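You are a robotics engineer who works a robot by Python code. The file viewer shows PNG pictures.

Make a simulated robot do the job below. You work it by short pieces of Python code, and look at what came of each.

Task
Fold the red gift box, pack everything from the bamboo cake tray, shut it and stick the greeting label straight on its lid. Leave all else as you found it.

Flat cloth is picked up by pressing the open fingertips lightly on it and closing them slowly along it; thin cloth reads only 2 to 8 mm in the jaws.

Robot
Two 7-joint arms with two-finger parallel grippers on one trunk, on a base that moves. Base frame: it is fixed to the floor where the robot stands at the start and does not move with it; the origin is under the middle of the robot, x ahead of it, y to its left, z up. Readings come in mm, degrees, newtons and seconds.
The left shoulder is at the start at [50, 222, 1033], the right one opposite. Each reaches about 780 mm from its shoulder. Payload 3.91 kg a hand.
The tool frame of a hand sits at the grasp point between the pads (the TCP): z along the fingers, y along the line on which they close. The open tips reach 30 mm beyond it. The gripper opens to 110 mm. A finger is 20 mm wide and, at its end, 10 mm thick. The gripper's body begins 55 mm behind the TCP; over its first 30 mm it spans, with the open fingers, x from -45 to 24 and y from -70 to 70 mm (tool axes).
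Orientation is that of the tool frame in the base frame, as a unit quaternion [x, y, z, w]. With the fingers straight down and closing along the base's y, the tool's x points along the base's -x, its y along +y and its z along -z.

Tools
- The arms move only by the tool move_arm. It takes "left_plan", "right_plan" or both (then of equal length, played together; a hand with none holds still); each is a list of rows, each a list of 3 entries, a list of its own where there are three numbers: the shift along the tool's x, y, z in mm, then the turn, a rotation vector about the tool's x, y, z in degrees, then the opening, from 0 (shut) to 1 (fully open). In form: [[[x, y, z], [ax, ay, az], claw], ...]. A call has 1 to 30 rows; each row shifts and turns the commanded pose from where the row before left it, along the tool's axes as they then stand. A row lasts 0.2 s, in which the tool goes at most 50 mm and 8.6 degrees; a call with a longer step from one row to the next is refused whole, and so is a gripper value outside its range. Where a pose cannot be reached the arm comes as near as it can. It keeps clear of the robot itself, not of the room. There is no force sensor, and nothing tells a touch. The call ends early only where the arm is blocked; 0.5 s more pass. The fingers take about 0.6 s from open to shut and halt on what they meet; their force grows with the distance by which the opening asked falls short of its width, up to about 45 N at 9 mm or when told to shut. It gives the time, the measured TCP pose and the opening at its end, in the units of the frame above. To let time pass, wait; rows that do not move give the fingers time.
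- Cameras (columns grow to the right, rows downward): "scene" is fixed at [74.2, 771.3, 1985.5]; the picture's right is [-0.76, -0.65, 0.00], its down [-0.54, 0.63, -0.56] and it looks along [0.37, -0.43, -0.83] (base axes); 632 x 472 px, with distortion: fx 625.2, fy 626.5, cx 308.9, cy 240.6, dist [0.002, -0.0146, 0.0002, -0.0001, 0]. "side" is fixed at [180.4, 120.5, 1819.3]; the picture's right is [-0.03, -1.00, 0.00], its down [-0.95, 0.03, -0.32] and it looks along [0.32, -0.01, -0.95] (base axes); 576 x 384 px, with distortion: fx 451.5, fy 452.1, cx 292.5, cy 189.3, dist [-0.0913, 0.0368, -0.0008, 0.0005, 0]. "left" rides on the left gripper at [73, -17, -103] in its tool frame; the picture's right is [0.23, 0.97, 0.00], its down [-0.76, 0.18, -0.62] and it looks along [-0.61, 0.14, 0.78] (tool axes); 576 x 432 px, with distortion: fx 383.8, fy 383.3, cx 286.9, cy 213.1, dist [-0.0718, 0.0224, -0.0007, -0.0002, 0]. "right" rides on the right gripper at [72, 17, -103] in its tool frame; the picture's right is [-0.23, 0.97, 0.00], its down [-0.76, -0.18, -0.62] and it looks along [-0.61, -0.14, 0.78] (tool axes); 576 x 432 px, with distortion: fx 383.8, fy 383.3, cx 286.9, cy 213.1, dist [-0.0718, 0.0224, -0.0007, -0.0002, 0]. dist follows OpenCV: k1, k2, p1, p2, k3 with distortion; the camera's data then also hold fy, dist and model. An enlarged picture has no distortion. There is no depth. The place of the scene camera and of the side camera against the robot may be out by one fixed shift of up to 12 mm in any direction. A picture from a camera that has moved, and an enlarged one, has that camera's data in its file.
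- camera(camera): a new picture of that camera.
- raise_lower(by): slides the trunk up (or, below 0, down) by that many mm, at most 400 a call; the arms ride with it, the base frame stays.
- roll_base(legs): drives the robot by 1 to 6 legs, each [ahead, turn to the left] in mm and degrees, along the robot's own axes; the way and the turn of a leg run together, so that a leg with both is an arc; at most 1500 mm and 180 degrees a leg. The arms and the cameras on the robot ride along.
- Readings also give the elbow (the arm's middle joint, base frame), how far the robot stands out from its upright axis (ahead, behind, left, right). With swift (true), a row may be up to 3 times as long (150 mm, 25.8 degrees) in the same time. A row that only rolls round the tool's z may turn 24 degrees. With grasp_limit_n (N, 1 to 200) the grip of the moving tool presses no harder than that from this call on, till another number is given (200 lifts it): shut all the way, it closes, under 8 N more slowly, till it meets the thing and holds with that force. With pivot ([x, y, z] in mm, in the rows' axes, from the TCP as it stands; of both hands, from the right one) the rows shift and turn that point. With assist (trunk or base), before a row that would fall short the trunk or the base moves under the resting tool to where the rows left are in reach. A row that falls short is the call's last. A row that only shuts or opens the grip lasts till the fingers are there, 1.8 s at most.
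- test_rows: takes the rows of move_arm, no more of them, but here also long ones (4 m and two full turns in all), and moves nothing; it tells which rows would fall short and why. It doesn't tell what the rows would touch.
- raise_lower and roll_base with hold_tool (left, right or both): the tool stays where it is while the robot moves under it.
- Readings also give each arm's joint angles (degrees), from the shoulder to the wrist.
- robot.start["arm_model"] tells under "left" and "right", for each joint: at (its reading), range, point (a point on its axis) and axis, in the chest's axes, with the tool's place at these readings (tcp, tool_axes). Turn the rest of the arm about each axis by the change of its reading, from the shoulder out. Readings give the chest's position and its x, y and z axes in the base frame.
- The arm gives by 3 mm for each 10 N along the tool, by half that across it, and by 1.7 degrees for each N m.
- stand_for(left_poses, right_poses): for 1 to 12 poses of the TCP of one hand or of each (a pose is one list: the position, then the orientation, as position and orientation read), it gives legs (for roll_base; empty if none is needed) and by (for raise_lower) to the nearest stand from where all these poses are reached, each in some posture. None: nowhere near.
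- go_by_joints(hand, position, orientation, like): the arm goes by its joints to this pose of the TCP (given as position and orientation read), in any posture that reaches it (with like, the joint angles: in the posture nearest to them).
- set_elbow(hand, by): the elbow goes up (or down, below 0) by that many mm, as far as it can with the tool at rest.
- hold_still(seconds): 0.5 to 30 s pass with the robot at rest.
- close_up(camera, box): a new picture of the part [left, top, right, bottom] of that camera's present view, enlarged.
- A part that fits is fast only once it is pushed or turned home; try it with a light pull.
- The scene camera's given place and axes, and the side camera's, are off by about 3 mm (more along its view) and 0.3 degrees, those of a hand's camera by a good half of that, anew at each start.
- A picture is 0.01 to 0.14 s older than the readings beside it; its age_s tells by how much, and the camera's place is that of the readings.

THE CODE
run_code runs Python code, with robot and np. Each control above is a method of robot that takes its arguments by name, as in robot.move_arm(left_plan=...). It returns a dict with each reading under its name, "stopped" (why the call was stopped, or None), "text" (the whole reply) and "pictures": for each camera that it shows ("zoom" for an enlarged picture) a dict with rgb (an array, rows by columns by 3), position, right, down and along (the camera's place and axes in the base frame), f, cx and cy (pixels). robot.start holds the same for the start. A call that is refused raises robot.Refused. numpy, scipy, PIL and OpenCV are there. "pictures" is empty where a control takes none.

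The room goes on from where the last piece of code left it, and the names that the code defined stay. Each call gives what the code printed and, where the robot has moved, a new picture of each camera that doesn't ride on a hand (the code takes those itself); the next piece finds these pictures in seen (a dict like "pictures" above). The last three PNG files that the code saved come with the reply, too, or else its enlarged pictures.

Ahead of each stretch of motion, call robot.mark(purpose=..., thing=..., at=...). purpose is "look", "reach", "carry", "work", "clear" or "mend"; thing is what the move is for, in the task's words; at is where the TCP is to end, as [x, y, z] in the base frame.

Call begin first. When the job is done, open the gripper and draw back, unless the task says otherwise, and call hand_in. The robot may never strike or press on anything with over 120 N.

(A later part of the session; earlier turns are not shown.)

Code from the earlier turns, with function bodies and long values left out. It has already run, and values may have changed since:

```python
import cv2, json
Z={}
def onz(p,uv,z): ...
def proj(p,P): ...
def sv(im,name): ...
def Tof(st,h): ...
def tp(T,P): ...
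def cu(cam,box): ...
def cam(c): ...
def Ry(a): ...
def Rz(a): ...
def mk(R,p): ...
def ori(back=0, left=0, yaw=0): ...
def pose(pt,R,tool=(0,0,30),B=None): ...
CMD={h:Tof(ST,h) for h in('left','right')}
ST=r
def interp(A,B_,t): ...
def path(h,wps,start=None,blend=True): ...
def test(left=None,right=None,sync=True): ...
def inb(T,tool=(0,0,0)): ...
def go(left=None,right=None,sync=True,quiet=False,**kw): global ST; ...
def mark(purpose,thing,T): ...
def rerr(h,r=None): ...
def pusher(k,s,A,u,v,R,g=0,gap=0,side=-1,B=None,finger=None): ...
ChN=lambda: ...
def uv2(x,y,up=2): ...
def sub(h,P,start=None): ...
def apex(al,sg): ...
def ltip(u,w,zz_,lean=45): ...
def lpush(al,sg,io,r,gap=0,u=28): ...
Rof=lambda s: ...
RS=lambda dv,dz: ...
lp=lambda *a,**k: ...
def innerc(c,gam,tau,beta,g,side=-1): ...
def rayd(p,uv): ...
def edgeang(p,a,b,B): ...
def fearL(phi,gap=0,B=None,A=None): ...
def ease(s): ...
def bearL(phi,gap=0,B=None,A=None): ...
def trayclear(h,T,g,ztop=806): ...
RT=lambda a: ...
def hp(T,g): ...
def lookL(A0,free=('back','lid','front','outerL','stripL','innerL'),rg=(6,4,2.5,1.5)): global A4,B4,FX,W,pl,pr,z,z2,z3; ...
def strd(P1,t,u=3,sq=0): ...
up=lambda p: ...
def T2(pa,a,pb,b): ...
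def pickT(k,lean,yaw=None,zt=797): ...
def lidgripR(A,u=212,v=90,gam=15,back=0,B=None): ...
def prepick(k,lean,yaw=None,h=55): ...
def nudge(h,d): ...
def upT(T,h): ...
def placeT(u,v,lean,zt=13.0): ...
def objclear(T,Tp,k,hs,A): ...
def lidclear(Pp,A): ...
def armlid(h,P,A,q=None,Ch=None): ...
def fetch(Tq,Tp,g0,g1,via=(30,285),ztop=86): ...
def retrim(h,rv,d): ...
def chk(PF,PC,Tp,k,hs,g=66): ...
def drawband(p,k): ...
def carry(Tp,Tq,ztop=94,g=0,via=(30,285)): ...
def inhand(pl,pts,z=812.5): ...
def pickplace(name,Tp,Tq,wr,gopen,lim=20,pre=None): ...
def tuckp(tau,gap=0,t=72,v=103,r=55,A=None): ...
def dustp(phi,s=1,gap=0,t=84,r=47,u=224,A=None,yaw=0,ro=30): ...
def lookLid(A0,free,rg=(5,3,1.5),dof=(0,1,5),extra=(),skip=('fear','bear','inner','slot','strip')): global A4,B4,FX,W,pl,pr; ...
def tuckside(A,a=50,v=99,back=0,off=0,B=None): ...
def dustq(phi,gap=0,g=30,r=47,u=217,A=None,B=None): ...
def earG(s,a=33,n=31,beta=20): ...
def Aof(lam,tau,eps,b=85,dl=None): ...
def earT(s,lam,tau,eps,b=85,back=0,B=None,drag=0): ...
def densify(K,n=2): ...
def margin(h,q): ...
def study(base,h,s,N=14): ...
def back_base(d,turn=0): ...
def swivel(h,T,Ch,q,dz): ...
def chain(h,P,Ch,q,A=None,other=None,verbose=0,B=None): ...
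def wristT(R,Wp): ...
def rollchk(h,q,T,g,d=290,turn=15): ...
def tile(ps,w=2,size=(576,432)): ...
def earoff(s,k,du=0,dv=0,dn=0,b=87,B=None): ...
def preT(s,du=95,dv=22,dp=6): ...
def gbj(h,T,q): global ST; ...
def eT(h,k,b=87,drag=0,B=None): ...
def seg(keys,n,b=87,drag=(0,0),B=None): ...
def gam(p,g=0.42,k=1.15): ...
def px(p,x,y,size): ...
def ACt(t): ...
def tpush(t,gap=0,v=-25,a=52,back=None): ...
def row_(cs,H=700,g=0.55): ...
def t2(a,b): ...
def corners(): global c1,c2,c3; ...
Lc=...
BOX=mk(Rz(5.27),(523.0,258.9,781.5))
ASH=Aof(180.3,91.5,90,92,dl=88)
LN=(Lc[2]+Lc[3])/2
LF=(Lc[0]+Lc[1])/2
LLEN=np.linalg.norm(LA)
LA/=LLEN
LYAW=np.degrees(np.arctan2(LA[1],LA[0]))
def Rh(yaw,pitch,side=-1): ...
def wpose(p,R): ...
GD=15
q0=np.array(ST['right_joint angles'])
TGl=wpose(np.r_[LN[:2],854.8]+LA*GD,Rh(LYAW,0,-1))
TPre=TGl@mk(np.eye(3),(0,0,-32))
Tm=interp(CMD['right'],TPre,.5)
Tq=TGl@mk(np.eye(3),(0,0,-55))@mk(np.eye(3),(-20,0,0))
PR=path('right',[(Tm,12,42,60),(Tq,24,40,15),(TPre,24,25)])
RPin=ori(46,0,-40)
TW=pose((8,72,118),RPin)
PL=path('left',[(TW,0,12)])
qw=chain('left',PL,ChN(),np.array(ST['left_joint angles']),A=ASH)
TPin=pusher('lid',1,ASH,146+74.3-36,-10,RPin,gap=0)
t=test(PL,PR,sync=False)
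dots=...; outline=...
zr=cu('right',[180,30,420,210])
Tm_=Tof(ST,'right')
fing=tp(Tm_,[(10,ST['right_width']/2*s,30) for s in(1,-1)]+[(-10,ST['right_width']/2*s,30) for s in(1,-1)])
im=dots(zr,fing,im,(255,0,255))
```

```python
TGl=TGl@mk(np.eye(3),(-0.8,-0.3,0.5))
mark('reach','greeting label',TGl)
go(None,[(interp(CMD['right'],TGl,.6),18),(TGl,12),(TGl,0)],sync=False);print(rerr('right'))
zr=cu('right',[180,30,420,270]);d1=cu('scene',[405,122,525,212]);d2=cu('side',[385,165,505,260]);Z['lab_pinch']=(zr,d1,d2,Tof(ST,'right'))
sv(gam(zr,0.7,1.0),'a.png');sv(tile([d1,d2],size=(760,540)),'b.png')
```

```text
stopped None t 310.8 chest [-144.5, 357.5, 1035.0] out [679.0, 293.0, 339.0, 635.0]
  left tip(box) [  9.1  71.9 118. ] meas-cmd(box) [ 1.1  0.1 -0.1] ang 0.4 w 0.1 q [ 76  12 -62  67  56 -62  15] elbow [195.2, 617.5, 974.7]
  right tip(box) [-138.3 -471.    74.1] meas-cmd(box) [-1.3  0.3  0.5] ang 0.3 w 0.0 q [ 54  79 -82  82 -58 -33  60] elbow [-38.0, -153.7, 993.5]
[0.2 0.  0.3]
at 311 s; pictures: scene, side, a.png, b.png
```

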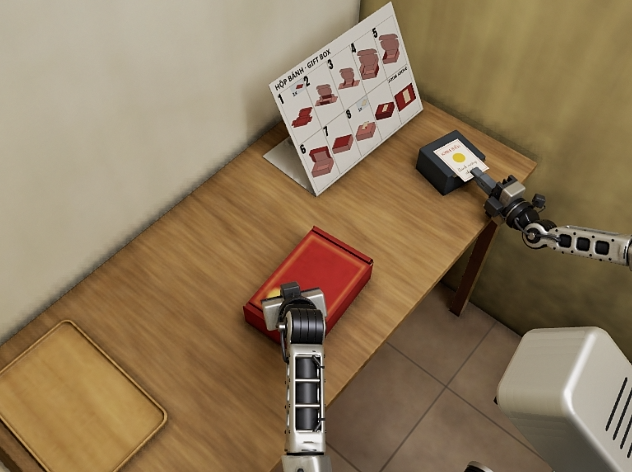

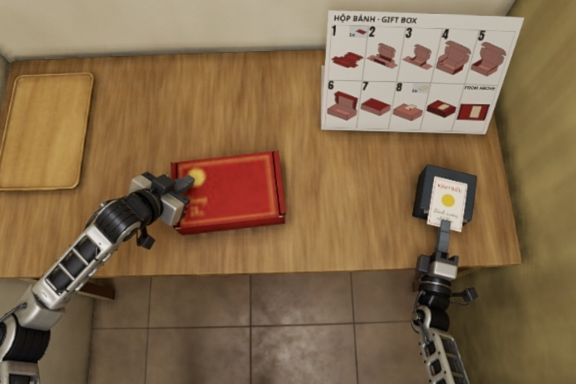

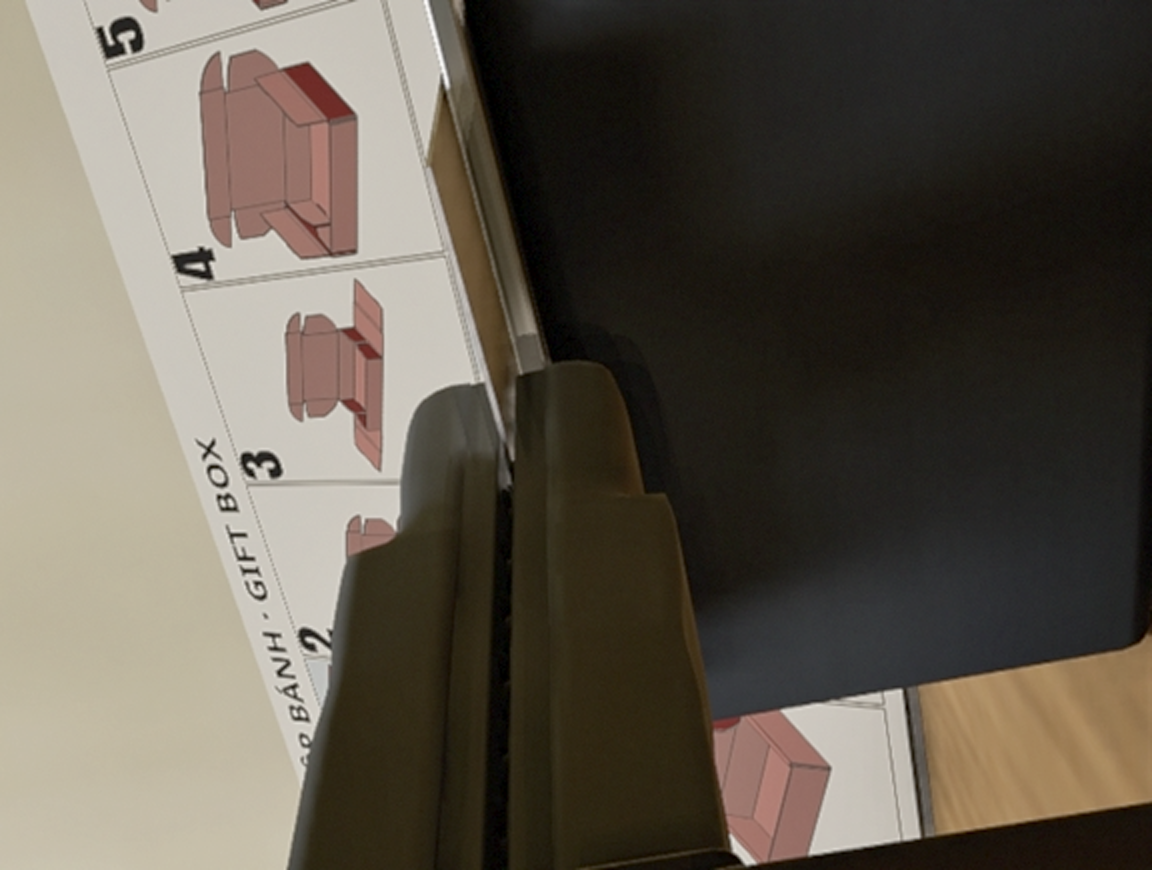

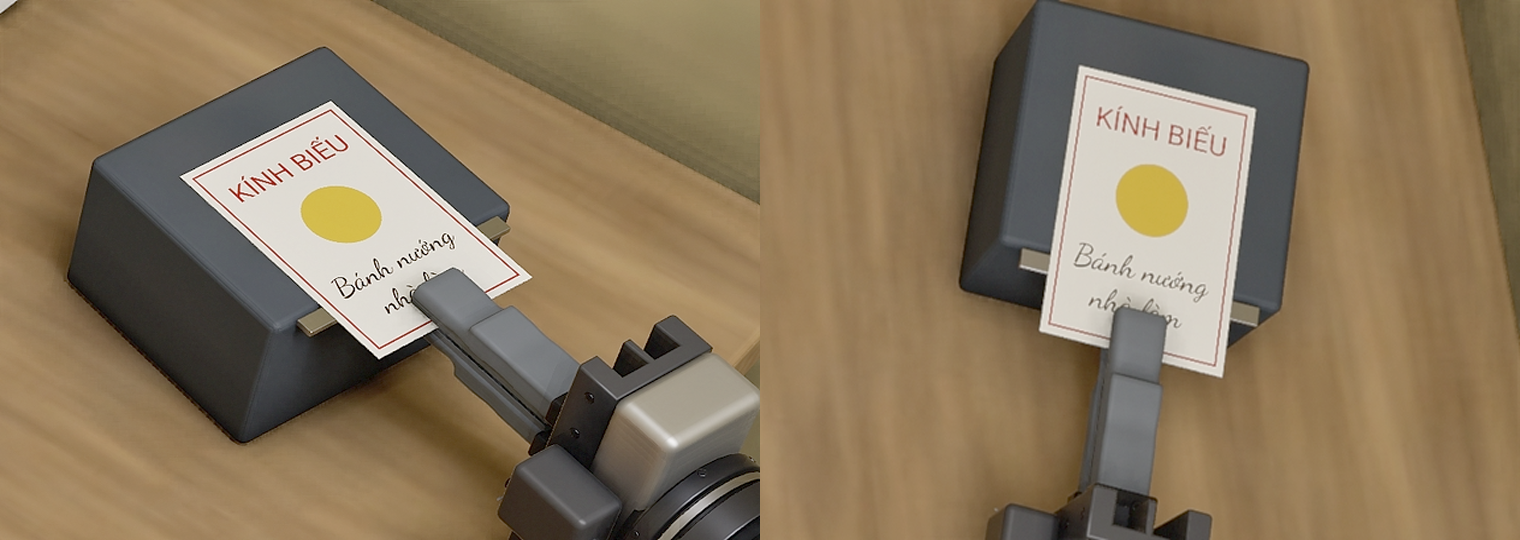

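```python
def offL(b,u): return mk(np.eye(3),-LA*b+np.array([0,0,u]))@TGl
PR=[(offL(b,u),0) for b,u in((2,1.5),(6,5),(13,11),(20,20))]
mark('carry','greeting label',PR[-1][0])
go(None,PR,sync=False);print(rerr('right'))
zr=cu('right',[150,0,450,270]);d1=cu('scene',[405,122,525,212]);d2=cu('side',[385,165,505,260])
sv(gam(zr,0.7,1.0),'a.png');sv(up(d1),'b.png');sv(up(d2),'c.png')
```

```text
stopped None t 312.2 chest [-144.4, 357.4, 1035.0] out [679.0, 293.0, 339.0, 629.0]
  left tip(box) [  9.3  72.  118. ] meas-cmd(box) [ 1.2  0.1 -0.1] ang 0.3 w 0.1 q [ 76  12 -62  67  56 -62  15] elbow [195.2, 617.5, 974.7]
  right tip(box) [-154.7 -464.8   93.2] meas-cmd(box) [ 0.9 -0.6 -0.4] ang 0.4 w 0.0 q [ 54  85 -82  90 -54 -34  56] elbow [-57.0, -161.2, 1007.5]
[ 0.2 -0.   0.3]
at 312 s; pictures: scene, side, a.png, b.png, c.png
```

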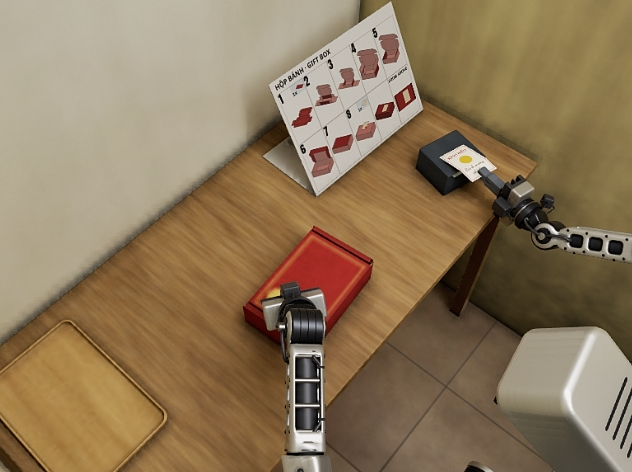

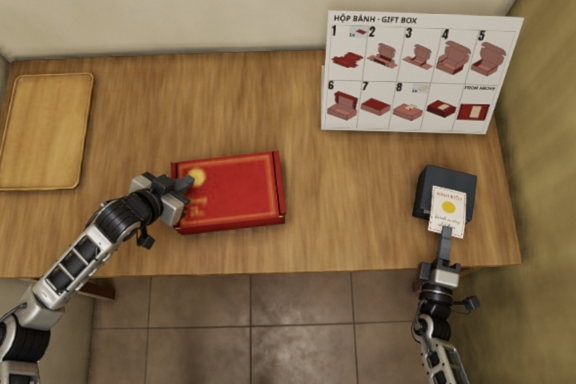

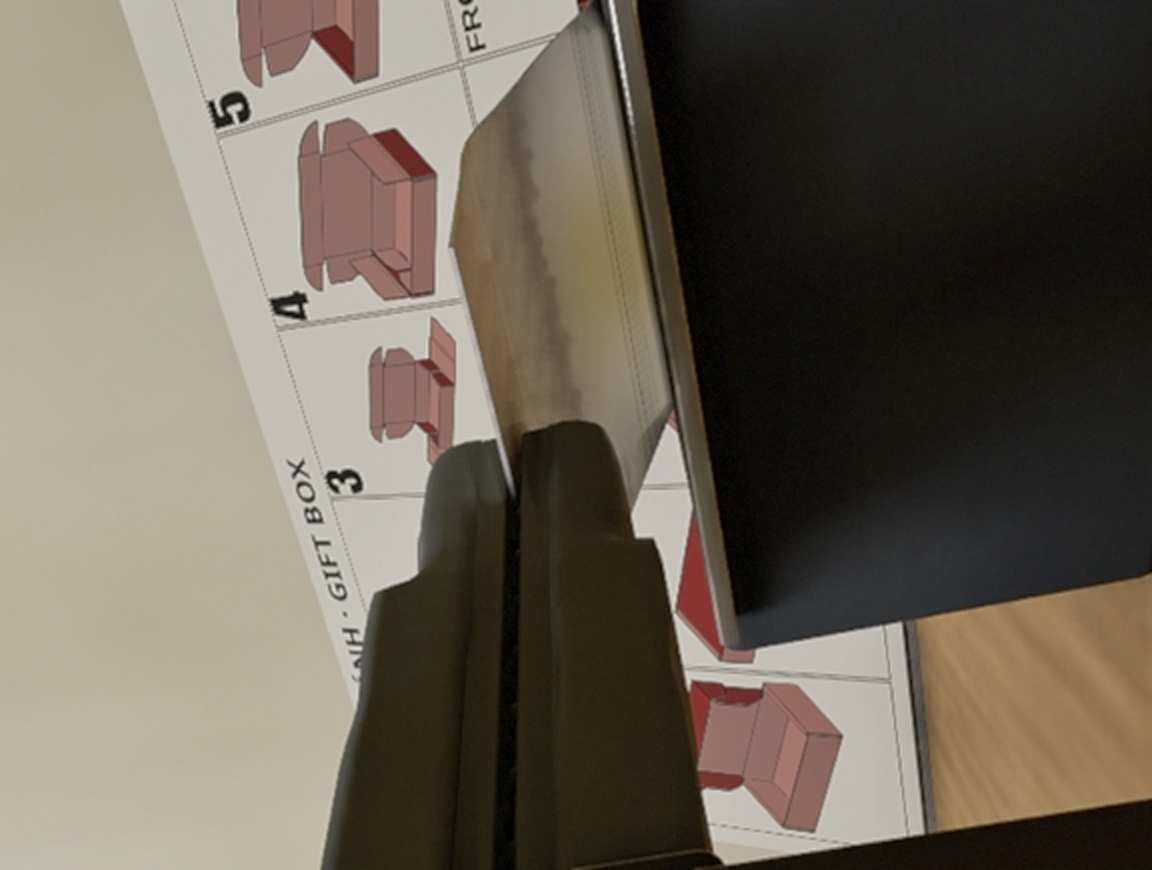

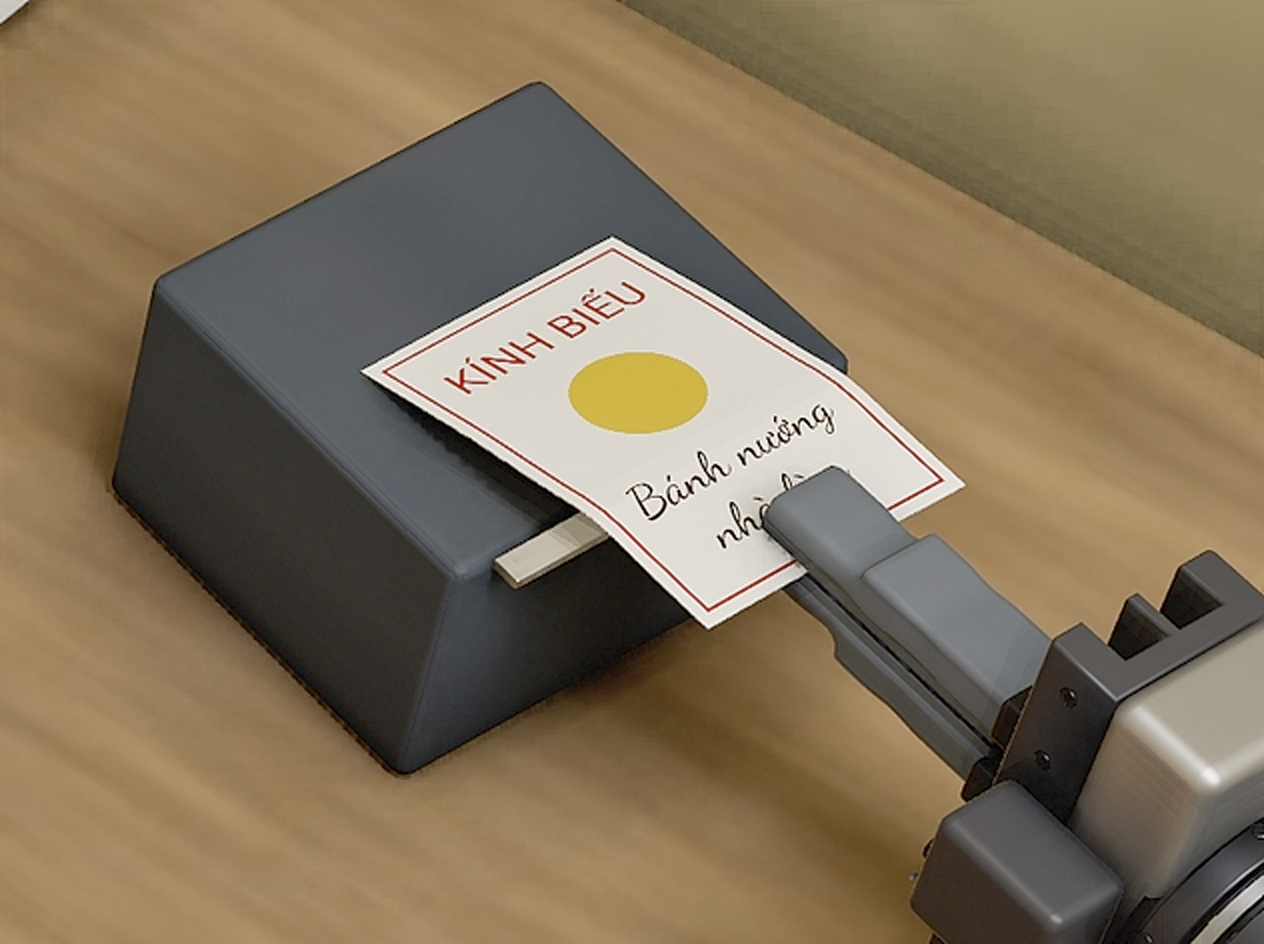

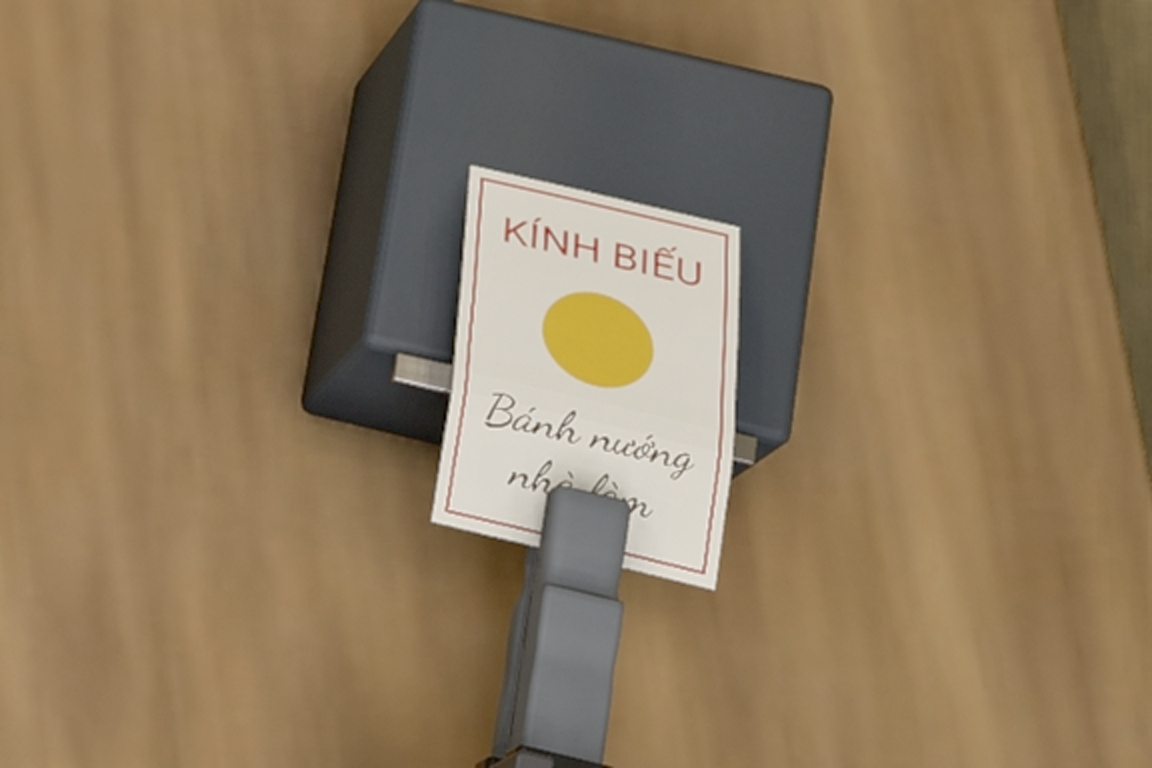

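```python
THov=pose((-36,-20,158),Rh(0,0,-1))
Ta=offL(28,72)
PR=path('right',[(Ta,0,22,28),(interp(Ta,THov,.88),0,38,20),(THov,0,20)])
chain('right',PR,ChN(),np.array(ST['right_joint angles']),A=ASH,other=('left',[(CMD['left'],0)]))
t=test(None,PR);print(t)
if 'every row' in t:
    mark('carry','greeting label',THov);go(None,PR,sync=False);print(rerr('right'))
    zr=cam('right');zl=cam('left');e1=cu('scene',[285,215,395,300]);e2=cu('side',[190,145,300,235])
    sv(tile([zr,zl],size=(760,570)),'a.png');sv(up(e1),'b.png');sv(up(e2),'c.png')
```

```text
right 16 rows end [ 68  39 -81 105 -18 -60   0] marg 30 j6min 31 step 6 armlid 150 elbow [131. -38. 947.] {}
16 rows: every row is in reach
stopped None t 315.8 chest [-144.4, 357.4, 1034.0] out [679.0, 293.0, 339.0, 456.0]
  left tip(box) [  9.3  72.  117.9] meas-cmd(box) [ 1.2  0.1 -0.2] ang 0.3 w 0.1 q [ 76  12 -62  67  56 -62  15] elbow [200.6, 617.8, 971.7]
  right tip(box) [-36.9 -21.6 157.9] meas-cmd(box) [-0.9 -1.5 -0.1] ang 0.1 w 0.0 q [ 69  39 -82 106 -18 -60   1] elbow [134.0, -36.5, 948.0]
[-0.1 -0.1 -0.1]
at 316 s; pictures: scene, side, a.png, b.png, c.png
```

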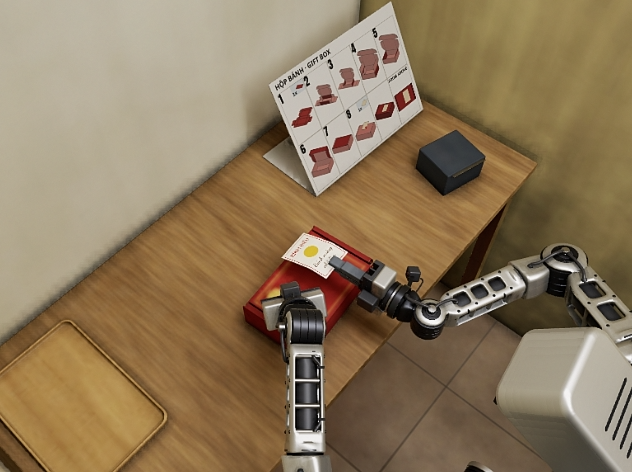

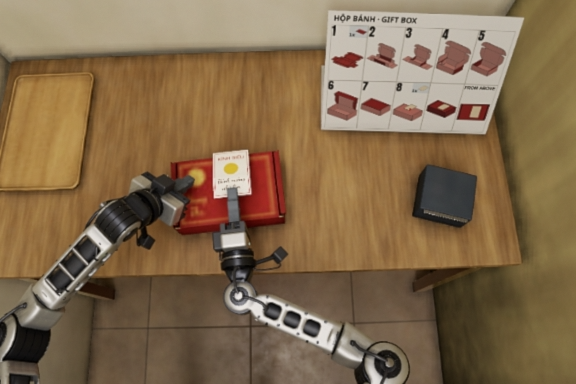

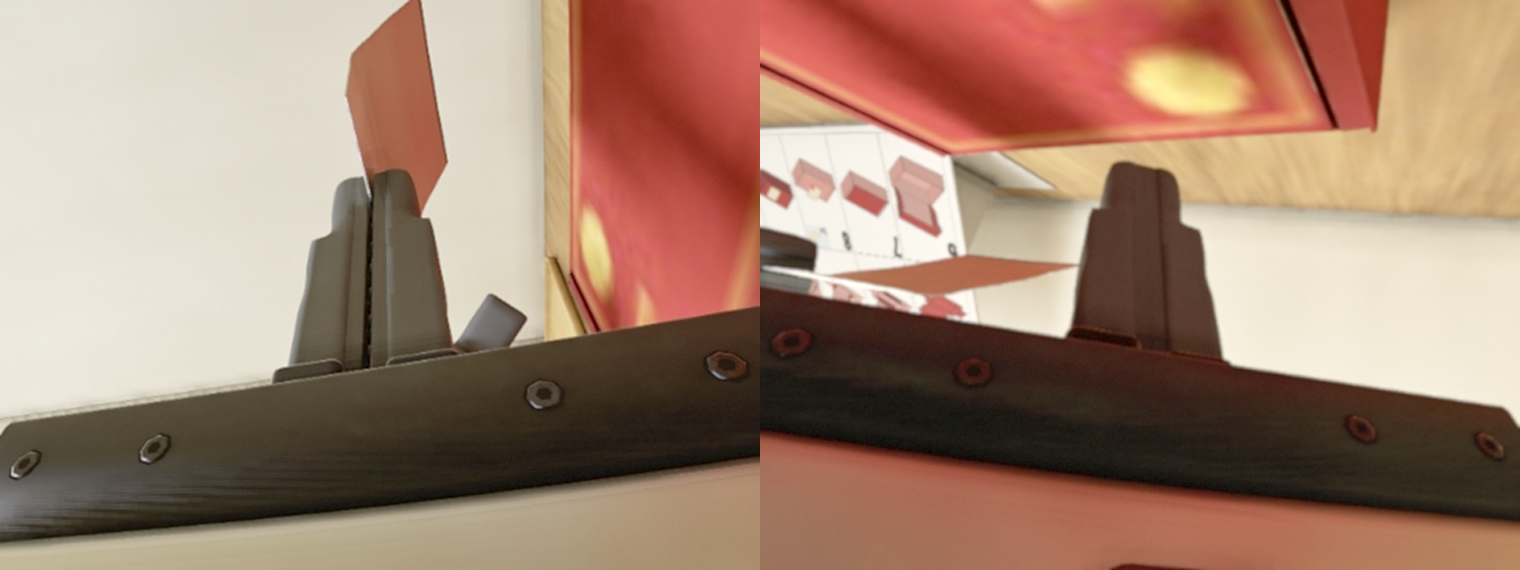

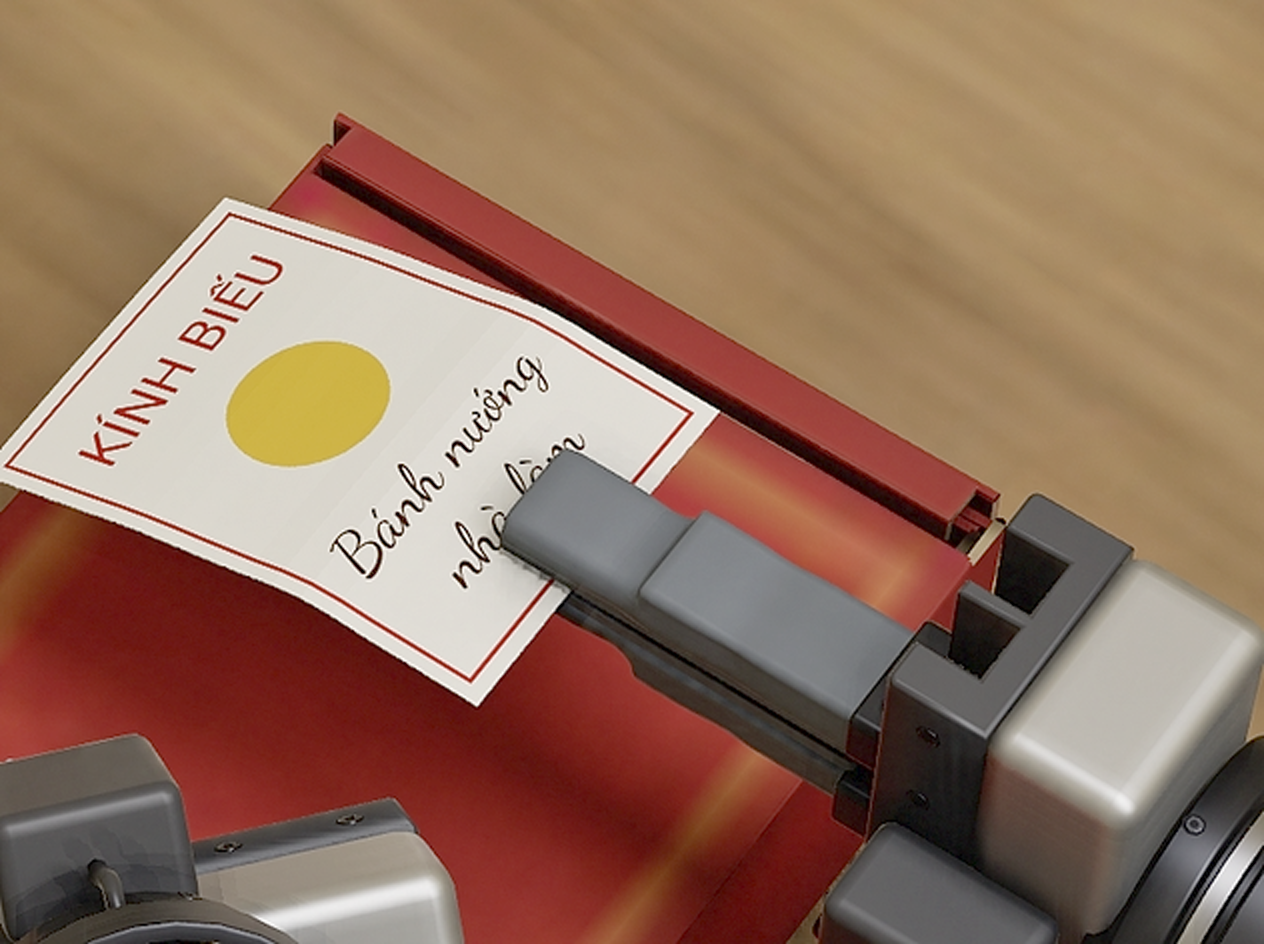

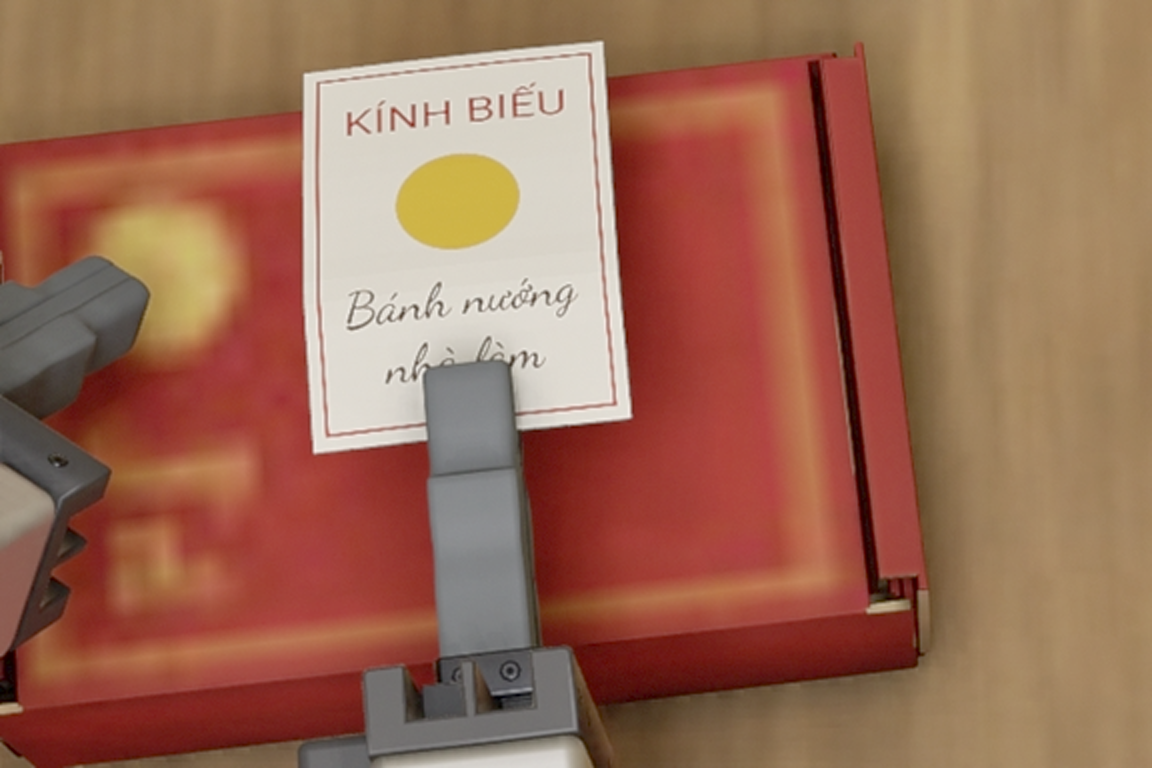

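```python
Bi=np.linalg.inv(BOX)
for nm,a,b in(('farR',(225,197),(603,41)),('nearR',(720,412),(632,418)),('nearL',(477,707),(314,454)),('wallBR',(340,113),(863,43)),('wallFR',(999,495),(927,589)),('lidFR',(968,558),(868,608)),('lidBR',(314,171),(808,61))):
    X,e=T2(e1,a,e2,b);print(nm,tp(Bi,X).round(1),e)
e3=cu('scene',[265,225,345,285]);sv(up(e3),'a.png')
zf=T2(e1,(225,197),e2,(603,41))[0][2]
print('farL',tp(Bi,onz(e2,uv2(304,73),zf)))
print('lid front edge',tp(Bi,[onz(e2,uv2(*p),851.2) for p in((868,608),(20,708))]),'back',tp(Bi,[onz(e2,uv2(*p),851.7) for p in((833,53),(2,146))]))
```

```text
farR [ 57.8 -57.7 134.6] [0.2, 0.2]
nearR [-52.4 -57.3 158.7] [0.2, 0.2]
nearL [-52.4  19.1 159. ] [0.1, 0.1]
wallBR [  78.4 -124.8   69.7] [0.0, 0.0]
wallFR [ -78.  -124.5   69.9] [0.1, 0.1]
lidFR [ -81.1 -108.7   70.1] [0.1, 0.1]
lidBR [  73.9 -109.2   71.3] [0.2, 0.2]
farL [ 58.2  18.7 134.6]
lid front edge [[ -81.1 -108.7   69.7]
 [ -81.7  111.5   69.7]] back [[  76.1 -116.3   70.2]
 [  75.6  110.3   70.2]]
at 316 s; pictures: a.png
```

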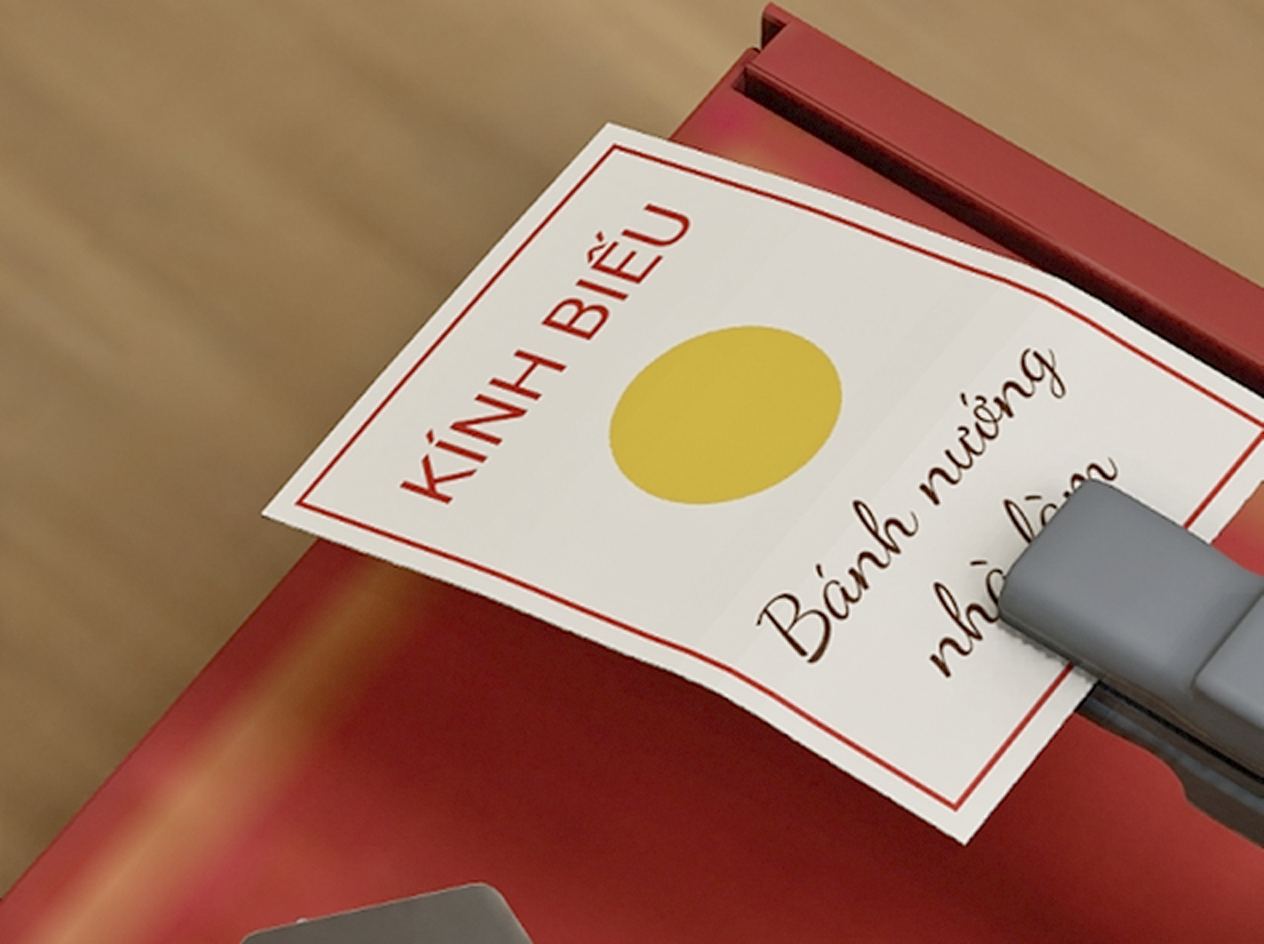

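```python
def LT(u,z,th,v=-20): return pose((u,v,z),Rh(0.25,th,-1))
PR=path('right',[(LT(-36.6,108,2),0,22),(LT(-36.6,99.4,3),0,8)])+[(LT(-37.8,95,5.5),0),(LT(-38.8,91,8),0),(LT(-39.7,86.5,10.5),0),(LT(-40.4,82.7,13),0)]
chain('right',PR,ChN(),np.array(ST['right_joint angles']),A=ASH,other=('left',[(CMD['left'],0)]))
mark('carry','greeting label',PR[-1][0]);go(None,PR,sync=False);print(rerr('right'))
def looklab():
    global zr,zl,e1,e2
    zr=cam('right');zl=cam('left');e1=cu('scene',[265,235,375,320]);e2=cu('side',[190,145,300,235])
    sv(tile([zr,zl],size=(760,570)),'a.png');sv(up(e1),'b.png');sv(up(e2),'c.png')
looklab()
```

```text
right 8 rows end [ 68  38 -85 103  -6 -59  -3] marg 40 j6min 58 step 4 armlid 134 elbow [131. -36. 942.] {'fin+1>frontL': (13.8, 7), 'tip+1>lidL': (10.4, 7), 'fin+1>lidL': (11.0, 7), 'fin+1>tuckL': (12.6, 7), 'fin+1>frontR': (9.4, 7), 'tip+1>lidR': (2.8, 7), 'fin+1>lidR': (4.4, 7), 'fin+1>tuckR': (7.5, 7), 'tip-1>lidR': (12.5, 7), 'tip+1>tuckR': (14.9, 7), 'tip-1>lidL': (16.0, 7), 'tip+1>tuckL': (18.0, 7), 'tip+1>frontR': (17.9, 7), 'fin-1>lidR': (19.0, 7), 'tip+1>frontL': (20.6, 7), 'fin-1>lidL': (21.5, 7)}
stopped None t 318.3 chest [-143.6, 355.6, 1033.7] out [679.0, 293.0, 339.0, 452.0]
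  left tip(box) [  9.1  72.  118.1] meas-cmd(box) [ 1.   0.1 -0. ] ang 0.3 w 0.1 q [ 77  12 -62  67  56 -62  15] elbow [200.6, 617.8, 971.7]
  right tip(box) [-41.3 -21.2  83. ] meas-cmd(box) [-0.8 -1.2  0.5] ang 0.3 w 0.0 q [ 68  38 -84 104  -6 -59  -3] elbow [129.9, -36.4, 940.1]
[-0.2  0.2  0. ]
at 318 s; pictures: scene, side, a.png, b.png, c.png
```

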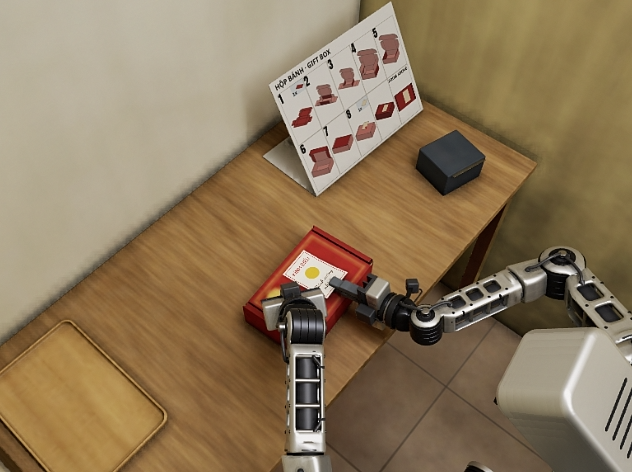

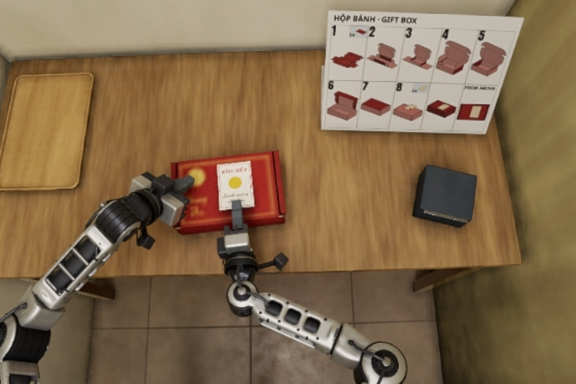

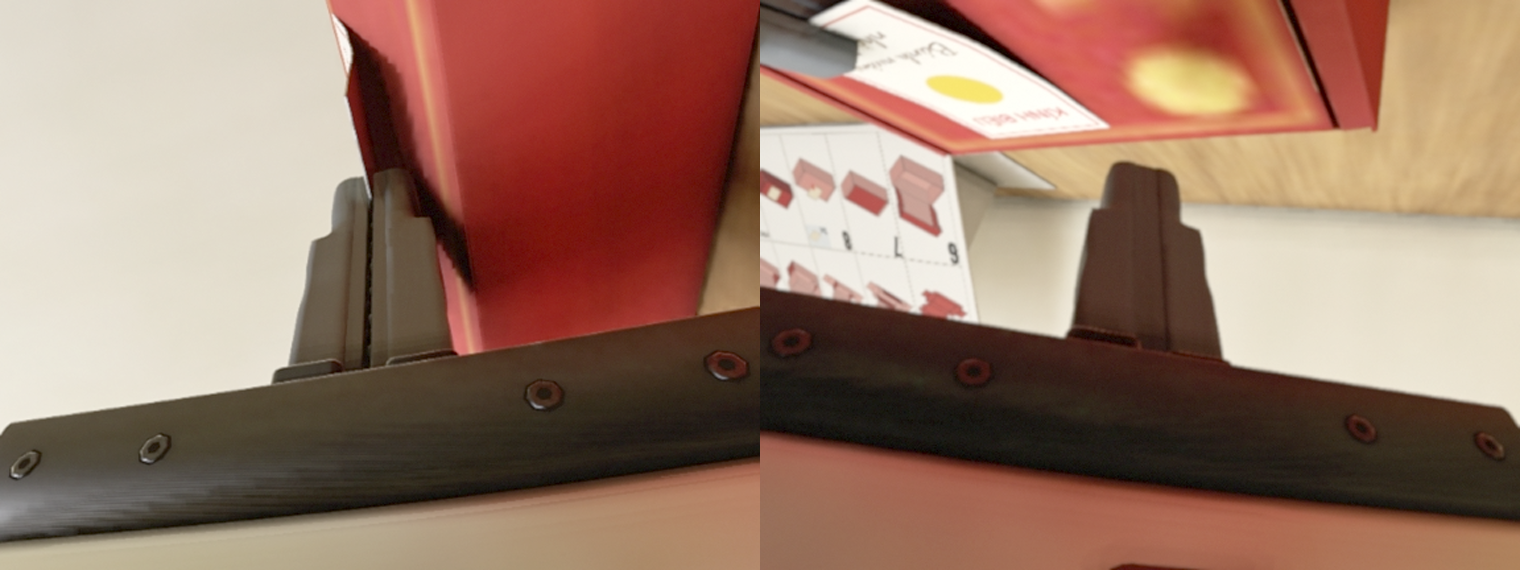

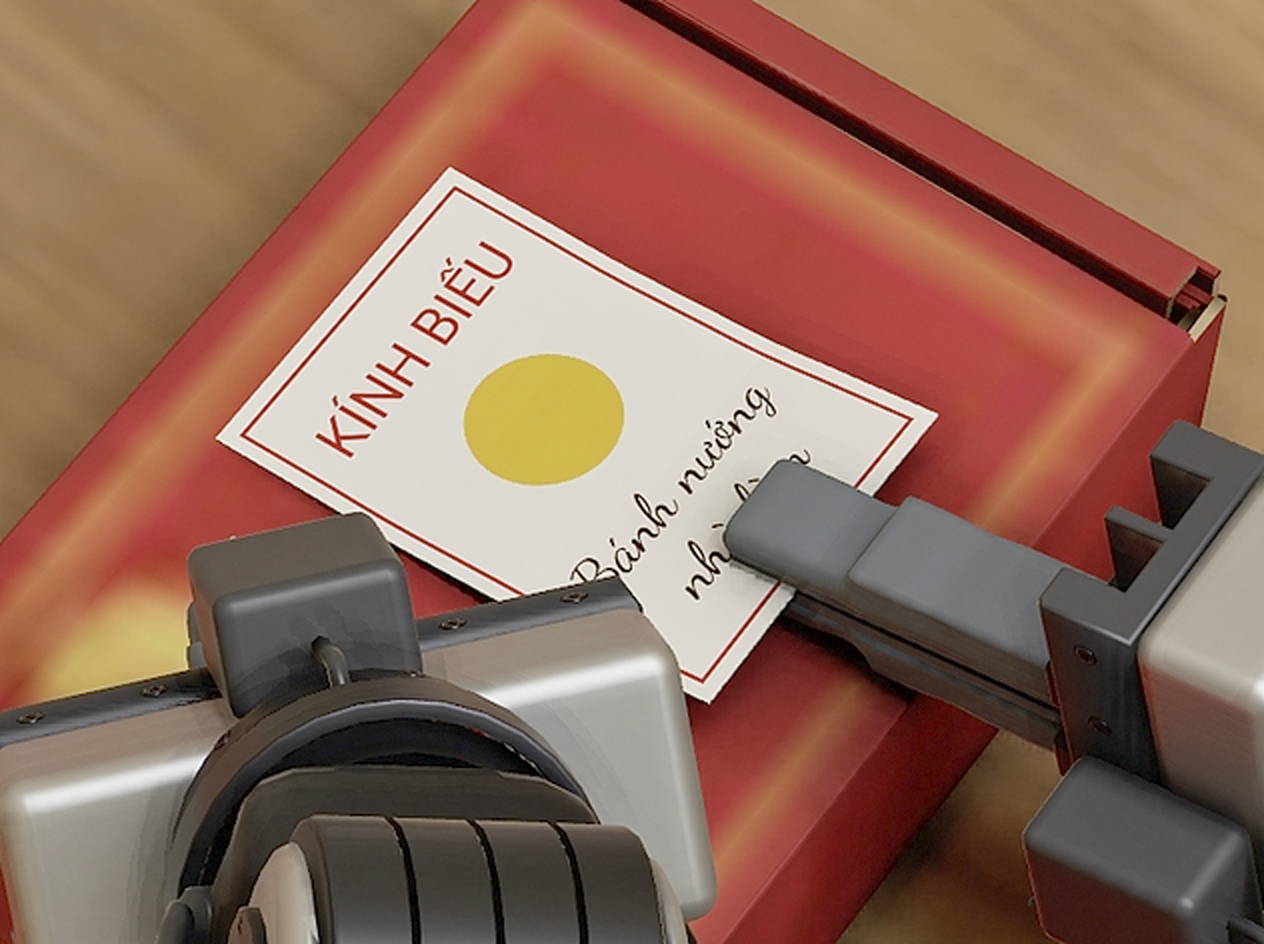

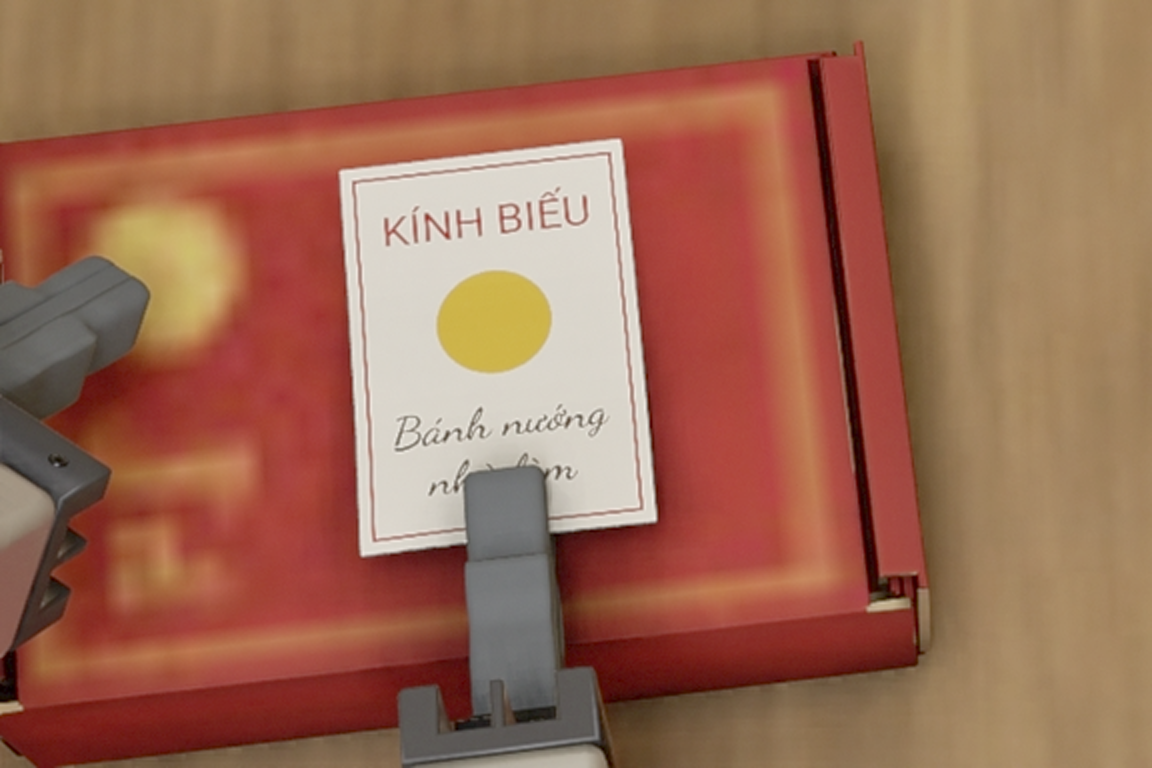

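```python
for nm,a,b in(('farR',(449,167),(621,139)),('farL',(215,439),(339,170)),('nearR',(939,413),(657,521)),('nearL',(709,704),(360,557))):
    X,e=T2(e1,a,e2,b);print(nm,tp(Bi,X).round(1),e)
AL={**ASH}
def dab(u,v,gap,R):
    Cn=np.array([[x,y,30] for x in(-10,10) for y in(-9,9)],float);Q=Cn@R.T;low=Q[np.argsort(Q[:,2])[:2]].mean(0)
    return BOX@mk(R,np.array([u,v,np.interp(u,[-81,74],[70.1,71.3])+.3+gap])-low)
qL=np.array(ST['left_joint angles'])
for bk,yw,v in((46,-40,-12),(46,-46,-12),(49,-46,-12),(44,-44,-8),(50,-52,-12)):
    Rp=ori(bk,0,yw);Tp=dab(45,v,0,Rp)
    P=path('left',[(upT(Tp,20),0,30,10),(Tp,0,8)]);print(bk,yw,v);chain('left',P,ChN(),qL,A=ASH,other=('right',[(CMD['right'],2)]));print(test(P))
```

```text
farR [ 57.1 -56.6  71.4] [0.0, 0.0]
farL [56.9 19.9 71.9] [0.2, 0.2]
nearR [-56.2 -57.2  86.4] [0.0, 0.0]
nearL [-56.7  19.5  86.5] [0.0, 0.0]
46 -40 -12
left 6 rows end [ 85 -19 -60  10  65 -45  -9] marg 3 j6min 45 step 19 armlid 116 elbow [ 182.  460. 1020.] {'tip+1>lidL': (4.4, 5), 'tip-1>lidL': (10.5, 5), 'tip+1>lidR': (0.7, 5), 'tip-1>lidR': (0.8, 5), 'rail>otherhand': (8.2, 5), 'house>otherhand': (15.3, 5), 'tip+1>backL': (20.8, 5), 'fin+1>lidL': (20.3, 5), 'fin-1>lidL': (20.3, 5), 'tip+1>backR': (18.7, 5), 'fin+1>lidR': (20.3, 5), 'fin-1>lidR': (20.3, 5), 'ERR': (1, 5)}
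6 rows: every row is in reach
46 -46 -12
left 6 rows end [ 86 -19 -73   6  87 -45 -22] marg 2 j6min 45 step 21 armlid 112 elbow [ 181.  458. 1022.] {'tip+1>lidL': (5.1, 5), 'tip-1>lidL': (10.2, 5), 'tip+1>lidR': (0.7, 5), 'tip-1>lidR': (0.8, 5), 'rail>otherhand': (9.9, 5), 'ERR': (9, 5), 'tip+1>backL': (21.0, 5), 'fin+1>lidL': (20.2, 5), 'fin-1>lidL': (20.3, 5), 'tip+1>backR': (18.6, 5), 'fin+1>lidR': (20.4, 5), 'fin-1>lidR': (20.3, 5), 'house>otherhand': (19.3, 5)}
6 rows: left hand would fall short: row 4 (row 4: the arm is stretched; short by 7.0 mm and 0.0 degrees; no clear posture reaches the last pose from here; it does with the base 100.0 mm ahead and 0.0 to the left; with assist the robot looks for a place from which the rows are in reach)
49 -46 -12
left 6 rows end [ 82 -15 -57  18  67 -45 -16] marg 8 j6min 45 step 16 armlid 108 elbow [ 190.  484. 1004.] {'tip+1>lidL': (4.9, 5), 'tip-1>lidL': (10.0, 5), 'tip+1>lidR': (0.7, 5), 'tip-1>lidR': (0.8, 5), 'rail>otherhand': (7.1, 5), 'tip+1>backL': (21.1, 5), 'fin+1>lidL': (19.2, 5), 'fin-1>lidL': (19.2, 5), 'tip+1>backR': (19.0, 5), 'fin+1>lidR': (19.5, 5), 'fin-1>lidR': (19.2, 5), 'house>otherhand': (16.5, 5)}
6 rows: every row is in reach
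44 -44 -8
left 6 rows end [ 85 -14 -76  19  80 -47  -9] marg 9 j6min 47 step 24 armlid 114 elbow [ 191.  487. 1014.] {'tip+1>lidL': (1.1, 5), 'tip-1>lidL': (7.2, 5), 'tip+1>lidR': (0.7, 5), 'tip-1>lidR': (0.8, 5), 'ERR': (14, 5), 'rail>otherhand': (12.0, 5), 'tip+1>backL': (19.3, 5), 'fin+1>lidL': (20.9, 5), 'fin-1>lidL': (21.0, 5), 'tip+1>backR': (18.2, 5), 'fin+1>lidR': (21.7, 5), 'fin-1>lidR': (21.0, 5), 'house>otherhand': (21.6, 5)}
6 rows: left hand would fall short: row 4 (row 4: the arm is stretched; short by 9.0 mm and 0.0 degrees; no clear posture reaches the last pose from here; it does with the base 100.0 mm ahead and 0.0 to the left; with assist the robot looks for a place from which the rows are in reach)
50 -52 -12
left 6 rows end [ 85 -19 -54   4  79 -44 -36] marg 2 j6min 44 step 19 armlid 104 elbow [ 184.  464. 1023.] {'tip+1>lidL': (5.0, 5), 'tip-1>lidL': (9.6, 5), 'tip+1>lidR': (0.7, 5), 'tip-1>lidR': (0.8, 5), 'rail>otherhand': (13.0, 5), 'ERR': (3, 5), 'tip+1>backL': (21.1, 5), 'fin+1>lidL': (18.8, 5), 'fin-1>lidL': (18.8, 5), 'tip+1>backR': (19.0, 5), 'fin+1>lidR': (19.5, 5), 'fin-1>lidR': (18.9, 5)}
6 rows: every row is in reach
at 318 s; pictures: scene, side
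```

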